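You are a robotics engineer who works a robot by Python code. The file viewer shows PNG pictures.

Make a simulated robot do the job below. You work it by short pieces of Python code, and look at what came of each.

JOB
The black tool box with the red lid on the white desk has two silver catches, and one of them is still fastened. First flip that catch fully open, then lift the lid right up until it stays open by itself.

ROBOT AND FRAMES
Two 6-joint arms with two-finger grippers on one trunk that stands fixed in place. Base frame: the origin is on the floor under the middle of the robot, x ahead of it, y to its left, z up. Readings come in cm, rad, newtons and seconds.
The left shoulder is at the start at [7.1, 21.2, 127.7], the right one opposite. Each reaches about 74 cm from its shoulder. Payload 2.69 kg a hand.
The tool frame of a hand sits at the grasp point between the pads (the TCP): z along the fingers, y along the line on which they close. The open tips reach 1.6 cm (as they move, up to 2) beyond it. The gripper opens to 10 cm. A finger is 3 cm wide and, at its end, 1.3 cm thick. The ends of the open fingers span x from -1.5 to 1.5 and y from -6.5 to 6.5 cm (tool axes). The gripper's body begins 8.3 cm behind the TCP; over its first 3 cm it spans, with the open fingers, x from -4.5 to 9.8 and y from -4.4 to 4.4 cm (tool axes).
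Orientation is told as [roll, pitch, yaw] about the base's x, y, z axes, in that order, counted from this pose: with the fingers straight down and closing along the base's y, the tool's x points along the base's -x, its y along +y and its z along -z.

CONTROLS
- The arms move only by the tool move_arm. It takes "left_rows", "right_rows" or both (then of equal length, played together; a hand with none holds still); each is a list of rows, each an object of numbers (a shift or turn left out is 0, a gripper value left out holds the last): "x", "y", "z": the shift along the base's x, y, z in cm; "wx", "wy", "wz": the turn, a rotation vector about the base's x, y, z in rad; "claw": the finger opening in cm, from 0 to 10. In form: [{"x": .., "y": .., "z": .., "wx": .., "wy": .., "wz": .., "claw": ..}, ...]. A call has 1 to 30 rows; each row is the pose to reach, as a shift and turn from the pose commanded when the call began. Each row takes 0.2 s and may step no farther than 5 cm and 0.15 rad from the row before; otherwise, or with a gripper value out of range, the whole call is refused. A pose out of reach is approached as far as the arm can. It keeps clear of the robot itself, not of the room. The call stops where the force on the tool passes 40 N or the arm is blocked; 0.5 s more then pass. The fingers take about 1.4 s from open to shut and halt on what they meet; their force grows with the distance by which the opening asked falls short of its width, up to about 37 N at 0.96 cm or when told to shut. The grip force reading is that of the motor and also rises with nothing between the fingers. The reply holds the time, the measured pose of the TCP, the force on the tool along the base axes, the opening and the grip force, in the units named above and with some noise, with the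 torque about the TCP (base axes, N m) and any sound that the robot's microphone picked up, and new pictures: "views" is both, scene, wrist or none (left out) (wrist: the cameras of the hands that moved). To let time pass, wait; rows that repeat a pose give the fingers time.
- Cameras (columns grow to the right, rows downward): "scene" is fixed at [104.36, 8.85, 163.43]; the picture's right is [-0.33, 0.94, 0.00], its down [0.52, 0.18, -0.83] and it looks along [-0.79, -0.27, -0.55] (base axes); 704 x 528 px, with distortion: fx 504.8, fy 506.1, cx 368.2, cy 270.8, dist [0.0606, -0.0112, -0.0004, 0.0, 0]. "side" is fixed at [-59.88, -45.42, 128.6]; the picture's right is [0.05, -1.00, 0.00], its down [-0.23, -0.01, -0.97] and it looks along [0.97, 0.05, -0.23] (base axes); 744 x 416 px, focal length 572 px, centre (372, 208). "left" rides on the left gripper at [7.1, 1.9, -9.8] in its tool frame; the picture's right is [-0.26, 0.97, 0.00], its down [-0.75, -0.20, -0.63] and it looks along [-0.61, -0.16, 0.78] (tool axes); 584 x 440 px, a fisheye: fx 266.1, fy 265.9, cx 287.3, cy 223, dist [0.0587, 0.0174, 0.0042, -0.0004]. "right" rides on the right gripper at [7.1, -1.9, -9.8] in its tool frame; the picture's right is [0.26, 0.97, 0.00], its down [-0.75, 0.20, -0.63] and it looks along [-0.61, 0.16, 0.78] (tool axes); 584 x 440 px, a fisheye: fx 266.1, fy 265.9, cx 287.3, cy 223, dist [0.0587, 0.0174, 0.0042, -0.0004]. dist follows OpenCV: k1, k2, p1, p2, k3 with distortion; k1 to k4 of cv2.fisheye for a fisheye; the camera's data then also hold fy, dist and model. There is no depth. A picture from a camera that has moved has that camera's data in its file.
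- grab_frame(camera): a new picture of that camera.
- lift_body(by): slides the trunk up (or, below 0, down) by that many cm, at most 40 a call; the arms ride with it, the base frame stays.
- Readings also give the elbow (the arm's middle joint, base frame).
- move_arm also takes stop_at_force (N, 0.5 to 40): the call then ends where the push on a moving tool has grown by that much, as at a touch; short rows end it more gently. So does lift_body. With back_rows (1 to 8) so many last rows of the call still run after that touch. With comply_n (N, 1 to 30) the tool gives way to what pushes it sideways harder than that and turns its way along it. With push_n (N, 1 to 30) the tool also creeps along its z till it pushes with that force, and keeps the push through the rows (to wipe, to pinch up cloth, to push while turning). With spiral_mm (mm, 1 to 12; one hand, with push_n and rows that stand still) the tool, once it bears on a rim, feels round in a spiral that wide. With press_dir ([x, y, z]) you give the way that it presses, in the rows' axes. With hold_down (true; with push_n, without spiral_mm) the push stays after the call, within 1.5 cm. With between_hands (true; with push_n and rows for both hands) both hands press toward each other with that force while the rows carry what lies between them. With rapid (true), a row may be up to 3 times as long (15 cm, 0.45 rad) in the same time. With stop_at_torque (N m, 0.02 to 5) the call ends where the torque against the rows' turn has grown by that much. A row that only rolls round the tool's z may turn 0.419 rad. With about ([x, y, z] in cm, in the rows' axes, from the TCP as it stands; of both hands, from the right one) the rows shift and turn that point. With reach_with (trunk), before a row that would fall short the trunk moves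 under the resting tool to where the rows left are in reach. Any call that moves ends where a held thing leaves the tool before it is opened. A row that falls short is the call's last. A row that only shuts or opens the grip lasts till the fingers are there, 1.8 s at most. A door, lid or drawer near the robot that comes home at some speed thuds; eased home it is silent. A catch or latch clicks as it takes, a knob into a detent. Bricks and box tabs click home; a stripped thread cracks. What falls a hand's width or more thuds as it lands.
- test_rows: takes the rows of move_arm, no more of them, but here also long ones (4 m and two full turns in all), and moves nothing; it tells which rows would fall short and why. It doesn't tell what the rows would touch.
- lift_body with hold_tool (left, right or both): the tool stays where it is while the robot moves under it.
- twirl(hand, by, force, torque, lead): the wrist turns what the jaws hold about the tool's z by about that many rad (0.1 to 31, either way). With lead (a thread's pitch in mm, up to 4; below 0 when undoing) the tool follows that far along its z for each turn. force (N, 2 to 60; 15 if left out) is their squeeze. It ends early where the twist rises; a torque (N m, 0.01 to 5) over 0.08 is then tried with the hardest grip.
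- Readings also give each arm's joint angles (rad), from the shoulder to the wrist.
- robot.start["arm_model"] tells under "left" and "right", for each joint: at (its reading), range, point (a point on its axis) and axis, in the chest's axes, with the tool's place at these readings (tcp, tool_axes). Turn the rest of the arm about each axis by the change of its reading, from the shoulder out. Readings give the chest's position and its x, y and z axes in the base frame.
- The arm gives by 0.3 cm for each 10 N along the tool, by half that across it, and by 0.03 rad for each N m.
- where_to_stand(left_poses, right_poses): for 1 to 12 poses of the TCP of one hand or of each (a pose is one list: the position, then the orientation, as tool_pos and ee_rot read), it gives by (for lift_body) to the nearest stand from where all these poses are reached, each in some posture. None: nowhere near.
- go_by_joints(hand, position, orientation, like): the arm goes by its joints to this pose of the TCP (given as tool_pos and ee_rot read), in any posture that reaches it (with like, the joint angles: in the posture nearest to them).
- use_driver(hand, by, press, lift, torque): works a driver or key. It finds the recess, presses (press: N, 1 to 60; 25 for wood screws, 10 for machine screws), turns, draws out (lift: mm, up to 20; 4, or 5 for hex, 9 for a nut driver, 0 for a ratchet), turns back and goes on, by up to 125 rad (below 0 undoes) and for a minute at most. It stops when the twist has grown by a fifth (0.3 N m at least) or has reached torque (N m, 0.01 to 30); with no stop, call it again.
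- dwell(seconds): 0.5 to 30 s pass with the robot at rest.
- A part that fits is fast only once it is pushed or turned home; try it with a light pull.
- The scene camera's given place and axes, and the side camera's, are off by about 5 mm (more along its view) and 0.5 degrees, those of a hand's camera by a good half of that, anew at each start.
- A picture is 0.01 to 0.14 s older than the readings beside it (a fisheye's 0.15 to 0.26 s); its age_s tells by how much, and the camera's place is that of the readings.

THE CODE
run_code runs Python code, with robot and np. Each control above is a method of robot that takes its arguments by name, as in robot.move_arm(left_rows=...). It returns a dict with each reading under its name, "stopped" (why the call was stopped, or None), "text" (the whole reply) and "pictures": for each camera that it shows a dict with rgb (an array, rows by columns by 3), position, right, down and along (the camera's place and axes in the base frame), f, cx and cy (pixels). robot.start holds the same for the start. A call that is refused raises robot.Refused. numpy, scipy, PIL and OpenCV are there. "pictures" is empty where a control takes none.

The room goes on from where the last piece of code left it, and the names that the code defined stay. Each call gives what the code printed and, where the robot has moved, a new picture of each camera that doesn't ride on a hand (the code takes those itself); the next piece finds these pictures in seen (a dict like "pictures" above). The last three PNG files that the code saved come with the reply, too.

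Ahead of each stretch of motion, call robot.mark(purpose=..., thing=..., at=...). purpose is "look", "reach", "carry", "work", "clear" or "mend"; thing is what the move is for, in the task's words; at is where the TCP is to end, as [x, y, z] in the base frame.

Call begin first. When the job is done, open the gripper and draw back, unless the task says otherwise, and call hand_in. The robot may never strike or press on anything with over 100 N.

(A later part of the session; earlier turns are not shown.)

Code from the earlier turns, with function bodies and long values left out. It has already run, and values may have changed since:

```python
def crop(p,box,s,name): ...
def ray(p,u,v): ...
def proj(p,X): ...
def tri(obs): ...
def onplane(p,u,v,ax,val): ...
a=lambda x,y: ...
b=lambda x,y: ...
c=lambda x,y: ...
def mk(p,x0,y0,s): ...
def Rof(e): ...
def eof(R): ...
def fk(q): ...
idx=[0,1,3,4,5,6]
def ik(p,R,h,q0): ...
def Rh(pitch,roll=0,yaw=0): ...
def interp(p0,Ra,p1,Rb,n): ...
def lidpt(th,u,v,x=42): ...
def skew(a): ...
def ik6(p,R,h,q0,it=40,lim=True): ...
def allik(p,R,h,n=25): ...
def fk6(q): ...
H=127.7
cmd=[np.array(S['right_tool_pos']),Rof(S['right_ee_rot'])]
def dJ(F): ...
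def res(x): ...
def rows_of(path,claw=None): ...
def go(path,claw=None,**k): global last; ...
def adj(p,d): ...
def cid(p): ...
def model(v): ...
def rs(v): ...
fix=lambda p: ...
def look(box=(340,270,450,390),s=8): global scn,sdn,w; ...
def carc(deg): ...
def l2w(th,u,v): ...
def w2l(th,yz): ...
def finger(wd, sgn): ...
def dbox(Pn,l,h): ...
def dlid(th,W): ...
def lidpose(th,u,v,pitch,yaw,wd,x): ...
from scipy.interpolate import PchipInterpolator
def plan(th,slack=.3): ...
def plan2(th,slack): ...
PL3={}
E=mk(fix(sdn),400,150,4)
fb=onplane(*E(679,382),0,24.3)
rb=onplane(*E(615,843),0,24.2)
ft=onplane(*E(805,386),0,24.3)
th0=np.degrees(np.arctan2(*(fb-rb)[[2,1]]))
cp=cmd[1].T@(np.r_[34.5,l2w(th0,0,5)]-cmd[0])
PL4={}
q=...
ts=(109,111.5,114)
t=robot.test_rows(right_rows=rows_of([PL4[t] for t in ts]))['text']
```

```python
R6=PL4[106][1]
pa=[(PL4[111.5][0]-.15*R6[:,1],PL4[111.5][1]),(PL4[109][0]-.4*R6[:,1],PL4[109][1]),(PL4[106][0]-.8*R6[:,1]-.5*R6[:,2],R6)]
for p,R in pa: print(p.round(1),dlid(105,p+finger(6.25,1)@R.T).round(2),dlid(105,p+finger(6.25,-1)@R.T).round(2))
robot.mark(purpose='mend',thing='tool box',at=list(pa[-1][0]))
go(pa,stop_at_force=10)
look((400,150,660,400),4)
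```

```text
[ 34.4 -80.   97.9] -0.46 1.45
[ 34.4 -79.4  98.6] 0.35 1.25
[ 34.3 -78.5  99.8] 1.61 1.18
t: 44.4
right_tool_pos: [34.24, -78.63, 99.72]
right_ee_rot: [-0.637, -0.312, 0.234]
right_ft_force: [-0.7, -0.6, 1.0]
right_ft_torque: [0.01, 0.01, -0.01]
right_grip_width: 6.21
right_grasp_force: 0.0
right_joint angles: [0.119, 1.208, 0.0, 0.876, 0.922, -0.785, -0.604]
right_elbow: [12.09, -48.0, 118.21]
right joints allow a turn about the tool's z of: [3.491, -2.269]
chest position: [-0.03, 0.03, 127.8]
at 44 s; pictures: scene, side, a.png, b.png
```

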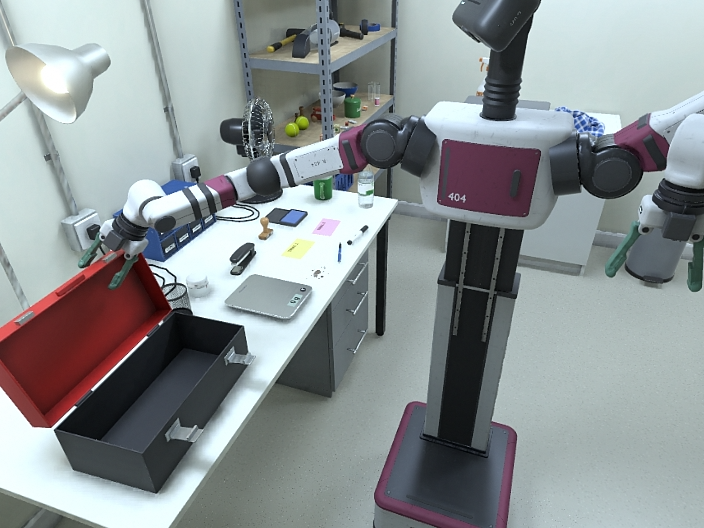

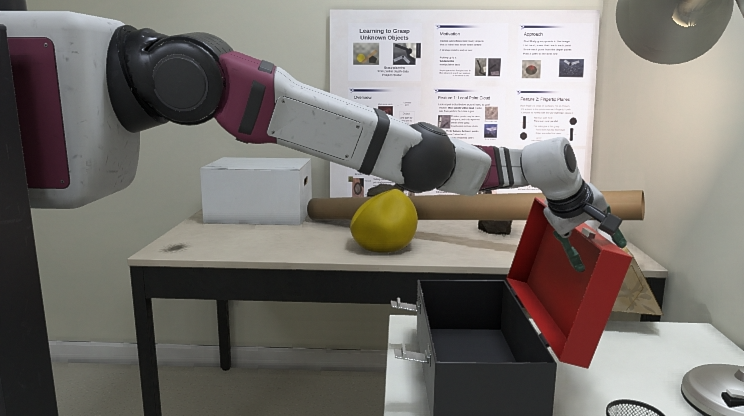

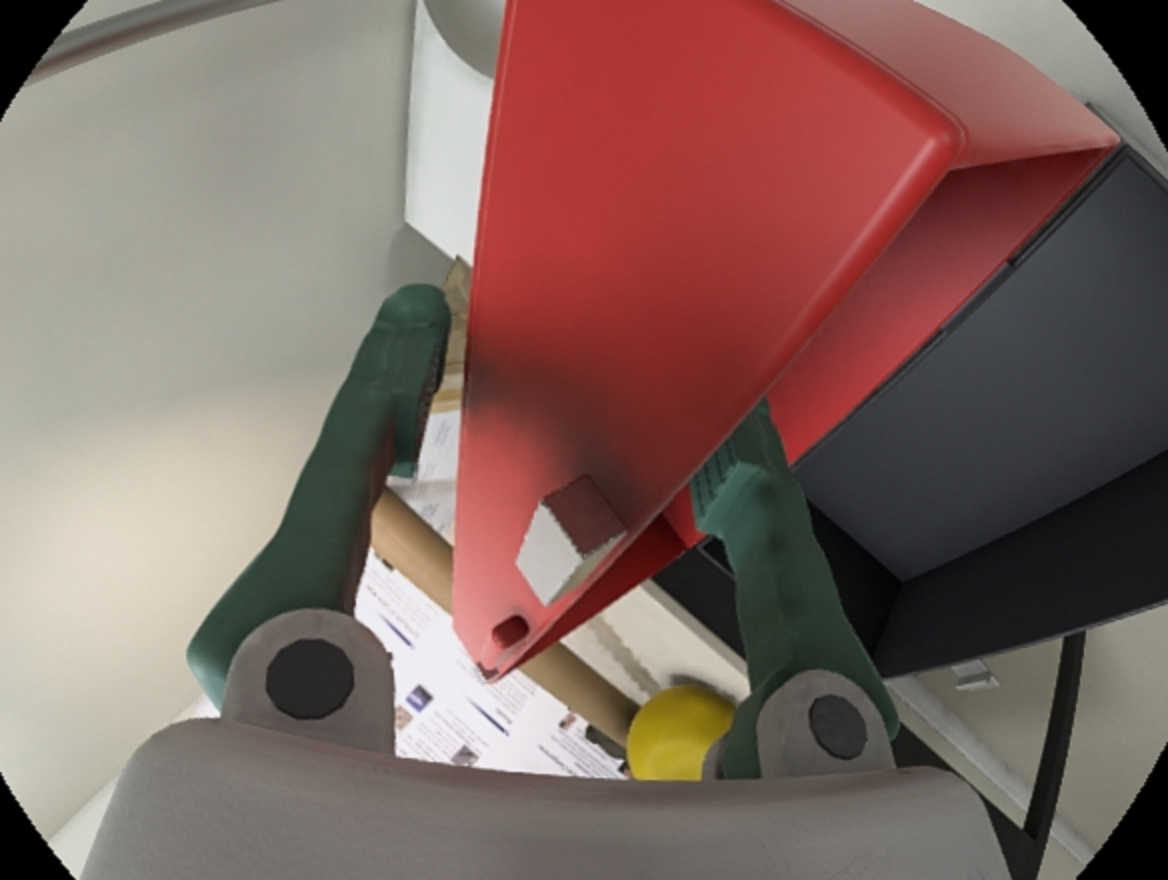

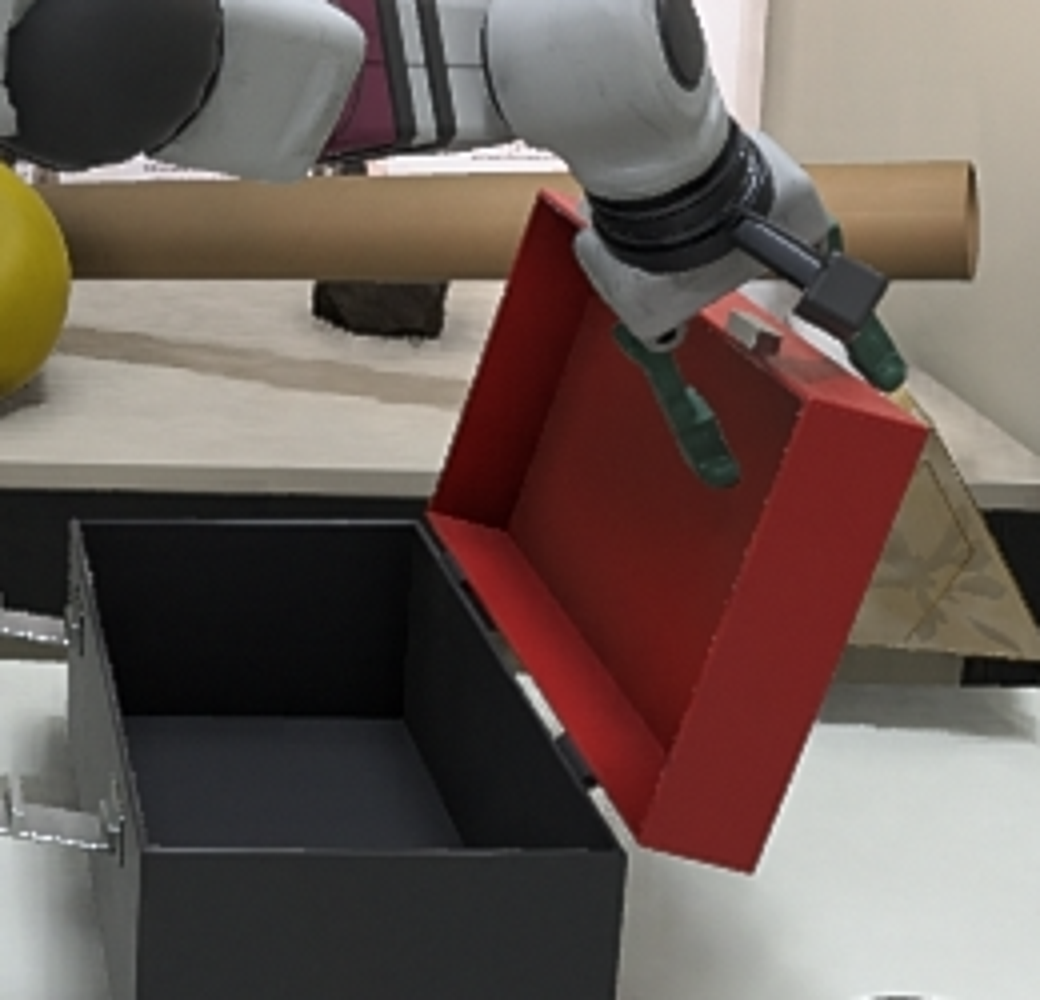

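```python
pe=np.array([33,-56,110.]);Re=Rh(40,90,32)
pa=[(cmd[0]-d*R6[:,2]-.5*R6[:,1],R6) for d in (1.5,4,7,10.5)]
pa+=interp(*pa[-1],pe,Re,5)
cl=[6.25,6.25,7,8,9,10,10,10,10]
q=np.array(last['right_joint angles'])[idx];HY=-70.8
for (p,R),wd in zip(pa,cl):
    q,e=ik6(p,R,H,q);print(p.round(1),q.round(2),round(e,2),round(dJ(fk6(q))),dlid(105,p+np.r_[finger(wd,1),finger(wd,-1)]@R.T).round(2))
t=robot.test_rows(right_rows=rows_of(pa))['text'];print(t)
if 'every row' in t:
    robot.mark(purpose='clear',thing='red lid',at=list(pe))
    go(pa,cl)
    look((360,150,660,416),4);crop(scn,(0,230,300,510),4,'c.png')
```

```text
[ 33.7 -78.2 101.3] [ 0.01  1.27  1.01  0.95 -0.8  -0.48] 0.0 -64 1.15
[ 32.7 -76.9 103.2] [-0.19  1.38  1.21  0.99 -0.77 -0.29] 0.0 -58 1.62
[ 31.6 -75.3 105.5] [-0.47  1.57  1.39  1.05 -0.64 -0.04] 0.0 -33 2.45
[ 30.3 -73.5 108.2] [-1.15  2.11  1.44  0.92 -0.03  0.75] 4.77 3 5.17
[ 30.8 -70.  108.5] [-1.15  2.15  1.68  0.59 -0.14  1.04] 12.15 9 6.63
[ 31.4 -66.5 108.9] [-1.11  2.07  1.87  0.38 -0.4   1.13] 13.38 17 8.8
[ 31.9 -63.  109.3] [-1.01  1.99  2.07  0.27 -0.65  1.13] 13.07 19 11.51
[ 32.5 -59.5 109.6] [-0.93  1.91  2.19  0.17 -0.88  1.13] 9.98 18 14.66
[ 33. -56. 110.] [-0.97  1.94  2.26 -0.02 -1.09  1.3 ] 5.25 24 18.03
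right hand would fall short: row 4, 5, 6, 7, 8, 9 (row 4: the arm can't take that pose from this posture; short by 1.5 cm and 0.0 rad; the last pose is in reach with the trunk moved by 5.0 cm; with reach_with the robot looks for a place from which the rows are in reach)
at 44 s; pictures: scene, side
```

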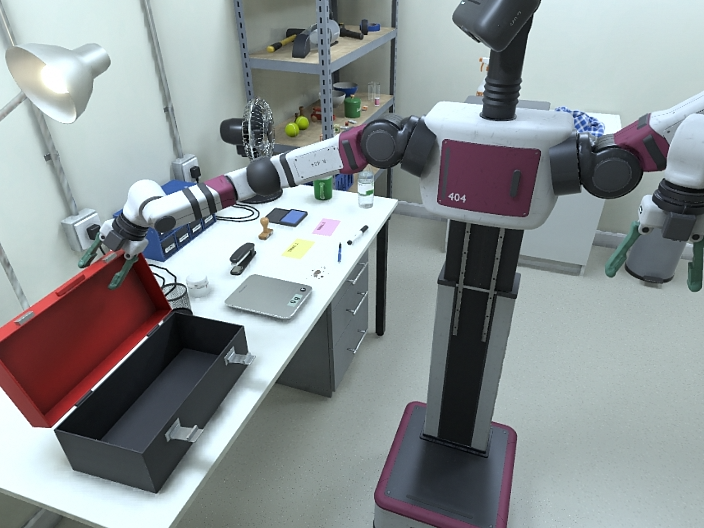

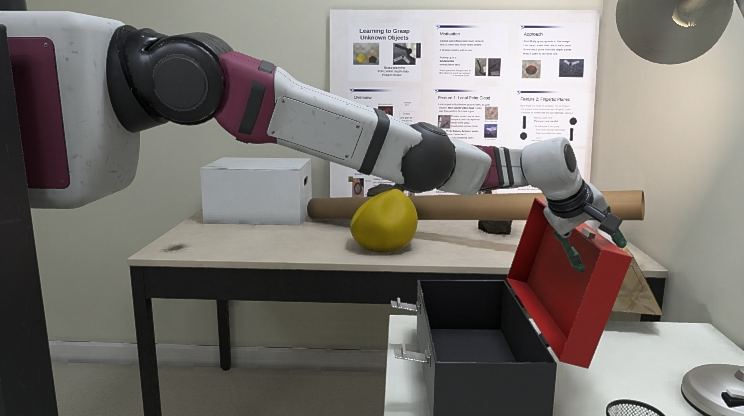

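```python
K=[([34,-78.1,101.2],55,21),([33.8,-76.7,102.8],51,20),([33.8,-74.6,104.2],46,18),([34,-71.8,105.1],40,17),([34.5,-68,105.5],34,17),([35,-64,105.5],28,18),([35.5,-60,105.3],22,19),([36,-56.5,105],17,20),([36.2,-54.5,104.8],14,21)]
pa=[(np.array(p,float),Rh(a_,90,y_)) for p,a_,y_ in K]
q=np.array(last['right_joint angles'])[idx];ok=True
for (p,R),wd in zip(pa,cl):
    q,e=ik6(p,R,H,q);d=min(dlid(105,p+np.r_[finger(x,1),finger(x,-1)]@R.T) for x in (wd,6.25));ok&=bool(d>.8 and e<.1)
    print(p.round(1),q.round(2),round(e,2),round(dJ(fk6(q))),round(d,2))
t=robot.test_rows(right_rows=rows_of(pa))['text'];print(t)
if ok and 'every row' in t:
    robot.mark(purpose='clear',thing='red lid',at=list(pa[-1][0]))
    go(pa,cl)
    look((360,150,660,416),4);crop(scn,(0,230,300,510),4,'c.png')
```

```text
[ 34.  -78.1 101.2] [ 0.03  1.25  1.01  0.89 -0.82 -0.46] 0.0 -67 1.09
[ 33.8 -76.7 102.8] [-0.12  1.3   1.22  0.75 -0.83 -0.21] 0.0 -71 1.97
[ 33.8 -74.6 104.2] [-0.23  1.33  1.41  0.57 -0.92  0.02] 0.0 -70 2.17
[ 34.  -71.8 105.1] [-0.28  1.31  1.58  0.36 -1.05  0.18] 0.0 -69 3.09
[ 34.5 -68.  105.5] [-0.27  1.2   1.73  0.14 -1.23  0.22] 0.0 -75 5.99
[ 35.  -64.  105.5] [-0.22  1.03  1.84 -0.11 -1.37  0.14] 0.0 -88 9.73
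[ 35.5 -60.  105.3] [-0.17  0.81  1.89 -0.39 -1.43  0.01] 0.02 -103 13.71
[ 36.  -56.5 105. ] [-0.13  0.63  1.89 -0.63 -1.4  -0.08] 0.01 -114 17.18
[ 36.2 -54.5 104.8] [-0.13  0.53  1.89 -0.77 -1.36 -0.12] 0.0 -118 19.21
every row is in reach
t: 46.8
right_tool_pos: [36.17, -54.59, 104.54]
right_ee_rot: [-1.346, -0.084, 0.359]
right_ft_force: [0.5, 0.2, -0.4]
right_ft_torque: [0.02, 0.01, 0.0]
right_grip_width: 9.97
right_grasp_force: 0.1
right_joint angles: [-0.133, 0.527, 0.0, 1.878, -0.775, -1.349, -0.112]
right_elbow: [5.72, -35.59, 102.77]
right joints allow a turn about the tool's z of: [2.967, -2.793]
chest position: [-0.03, -0.02, 127.8]
at 47 s; pictures: scene, side, a.png, b.png, c.png
```

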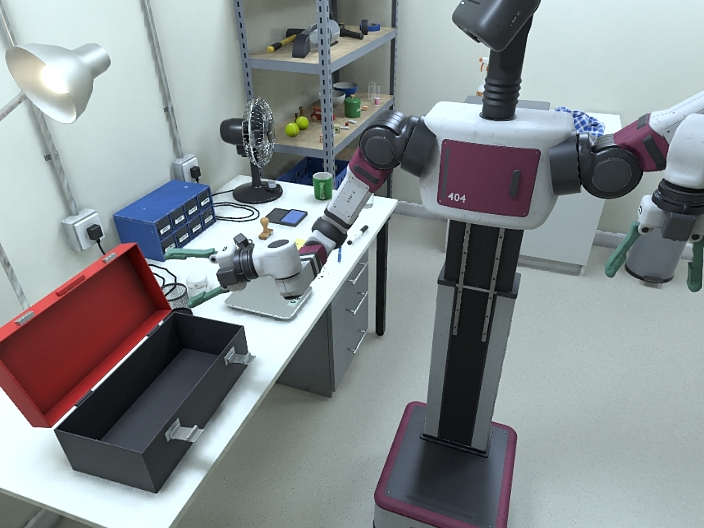

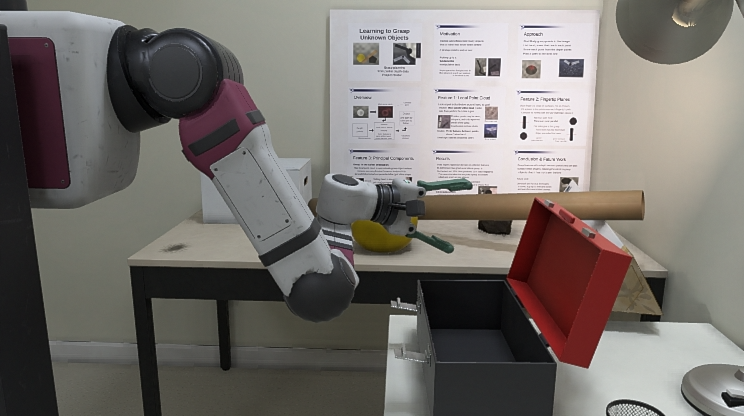

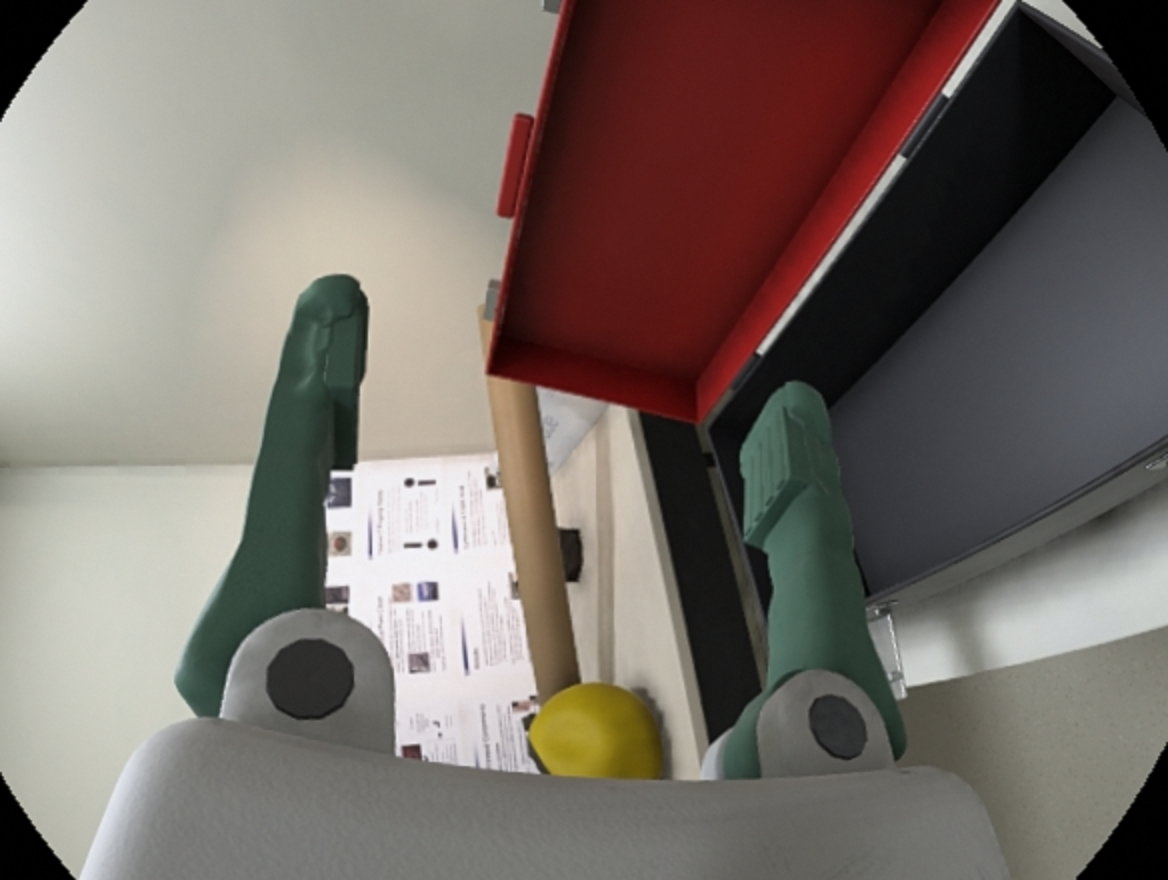

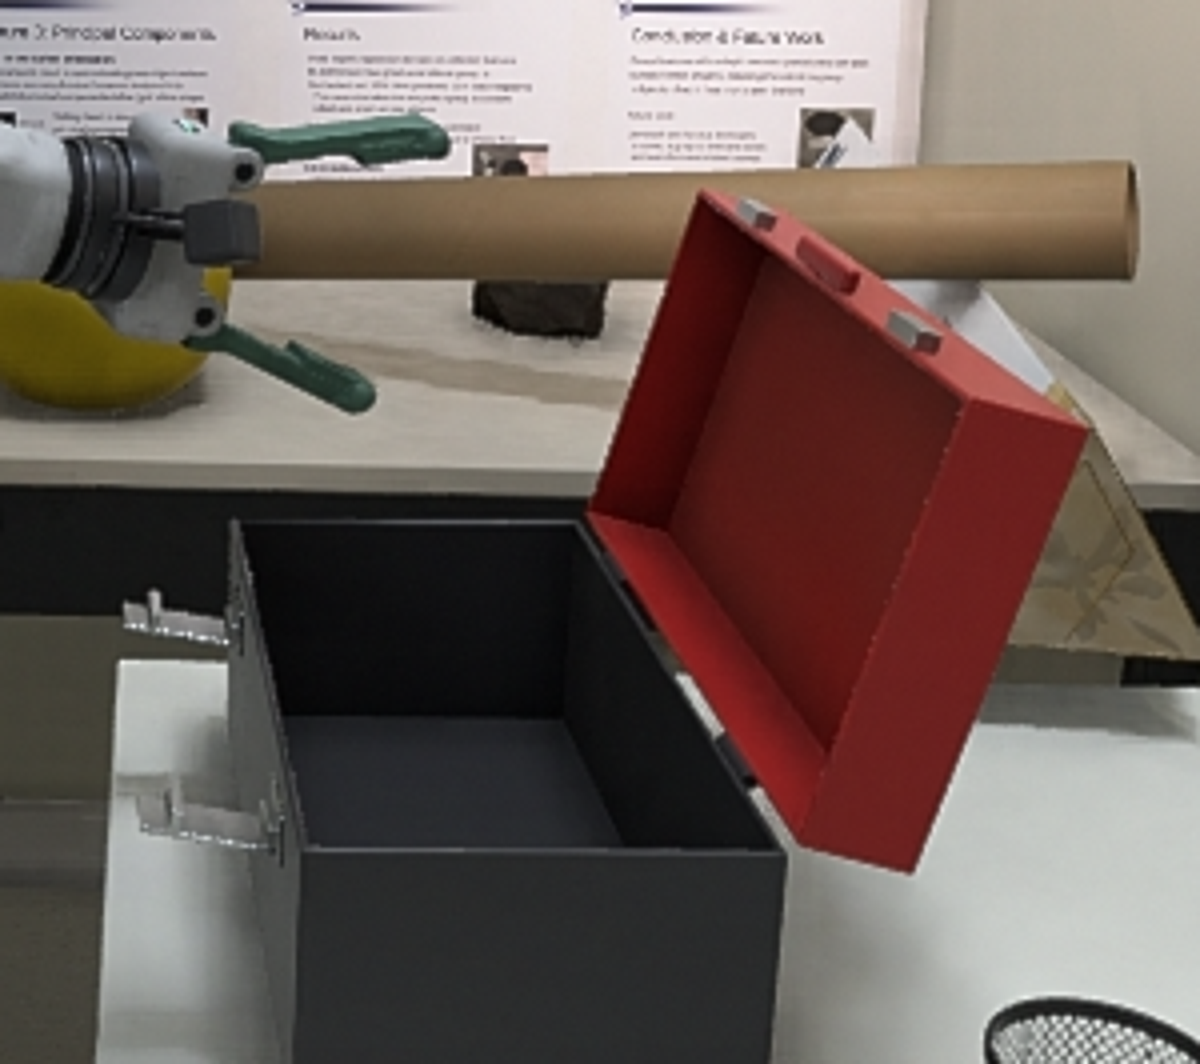

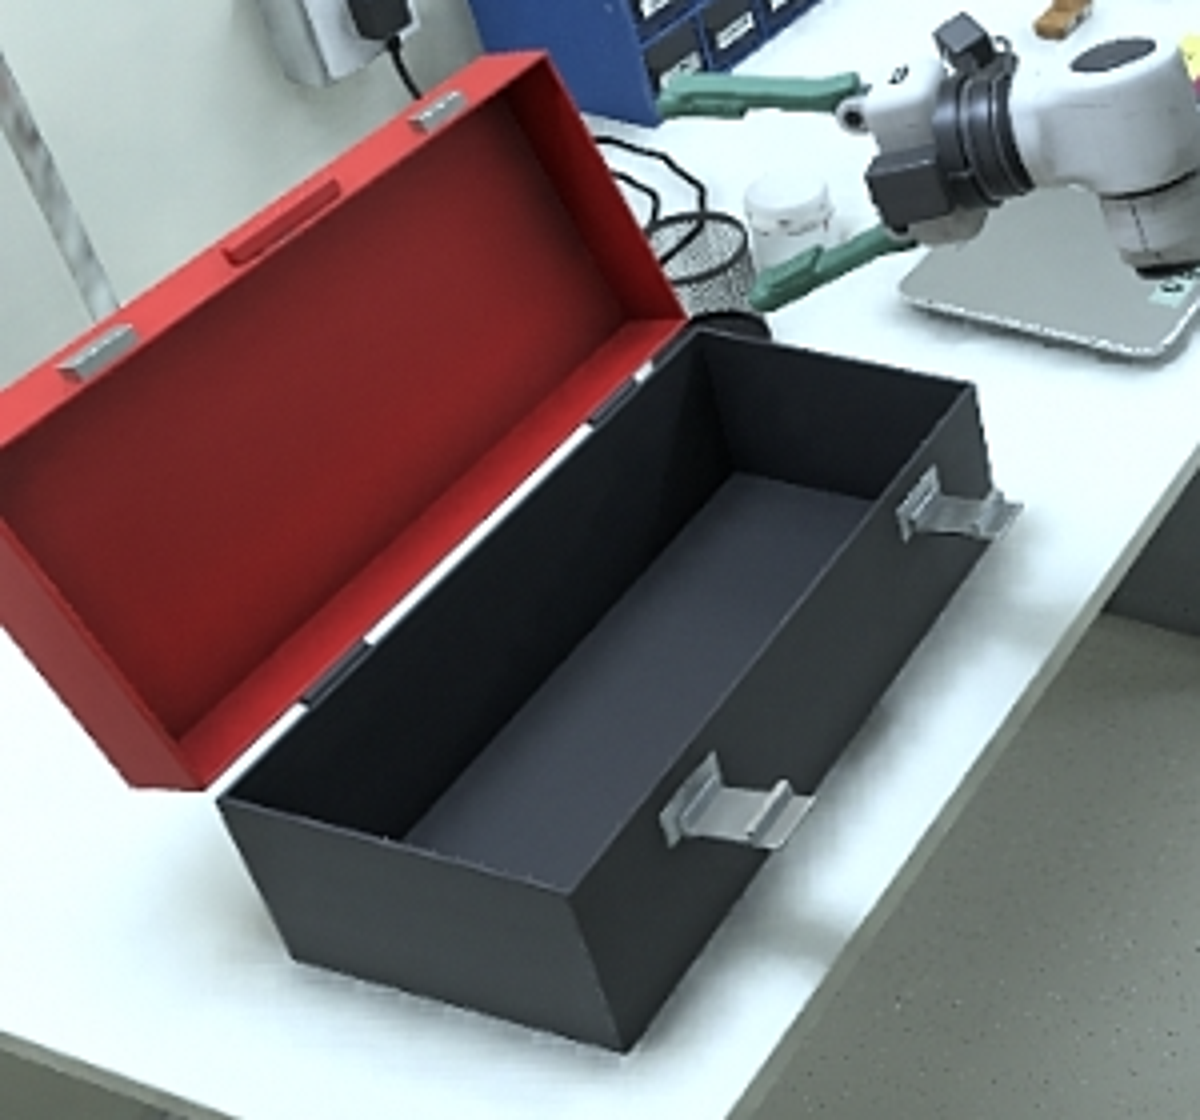

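```python
E=mk(fix(sdn),360,150,4);F_=mk(fix(scn),0,230,4)
n_=tri([E(300,851),F_(973,383)])[0];f_=tri([E(231,520),F_(570,895)])[0]
print(n_-[24.3,-48.2,83.3],f_-[62.2,-48.5,83.3])
d=onplane(*E(964,398),0,24.5)-onplane(*E(798,843),0,24.5);print(np.degrees(np.arctan2(d[2],d[1])))
```

```text
[-0.53 -3.4  -0.11] [-0.68 -1.44 -0.14]
104.50346721698256
at 47 s; pictures: none, as the robot has not moved
```

Request:
hand_in()

```text
Handed in.
```

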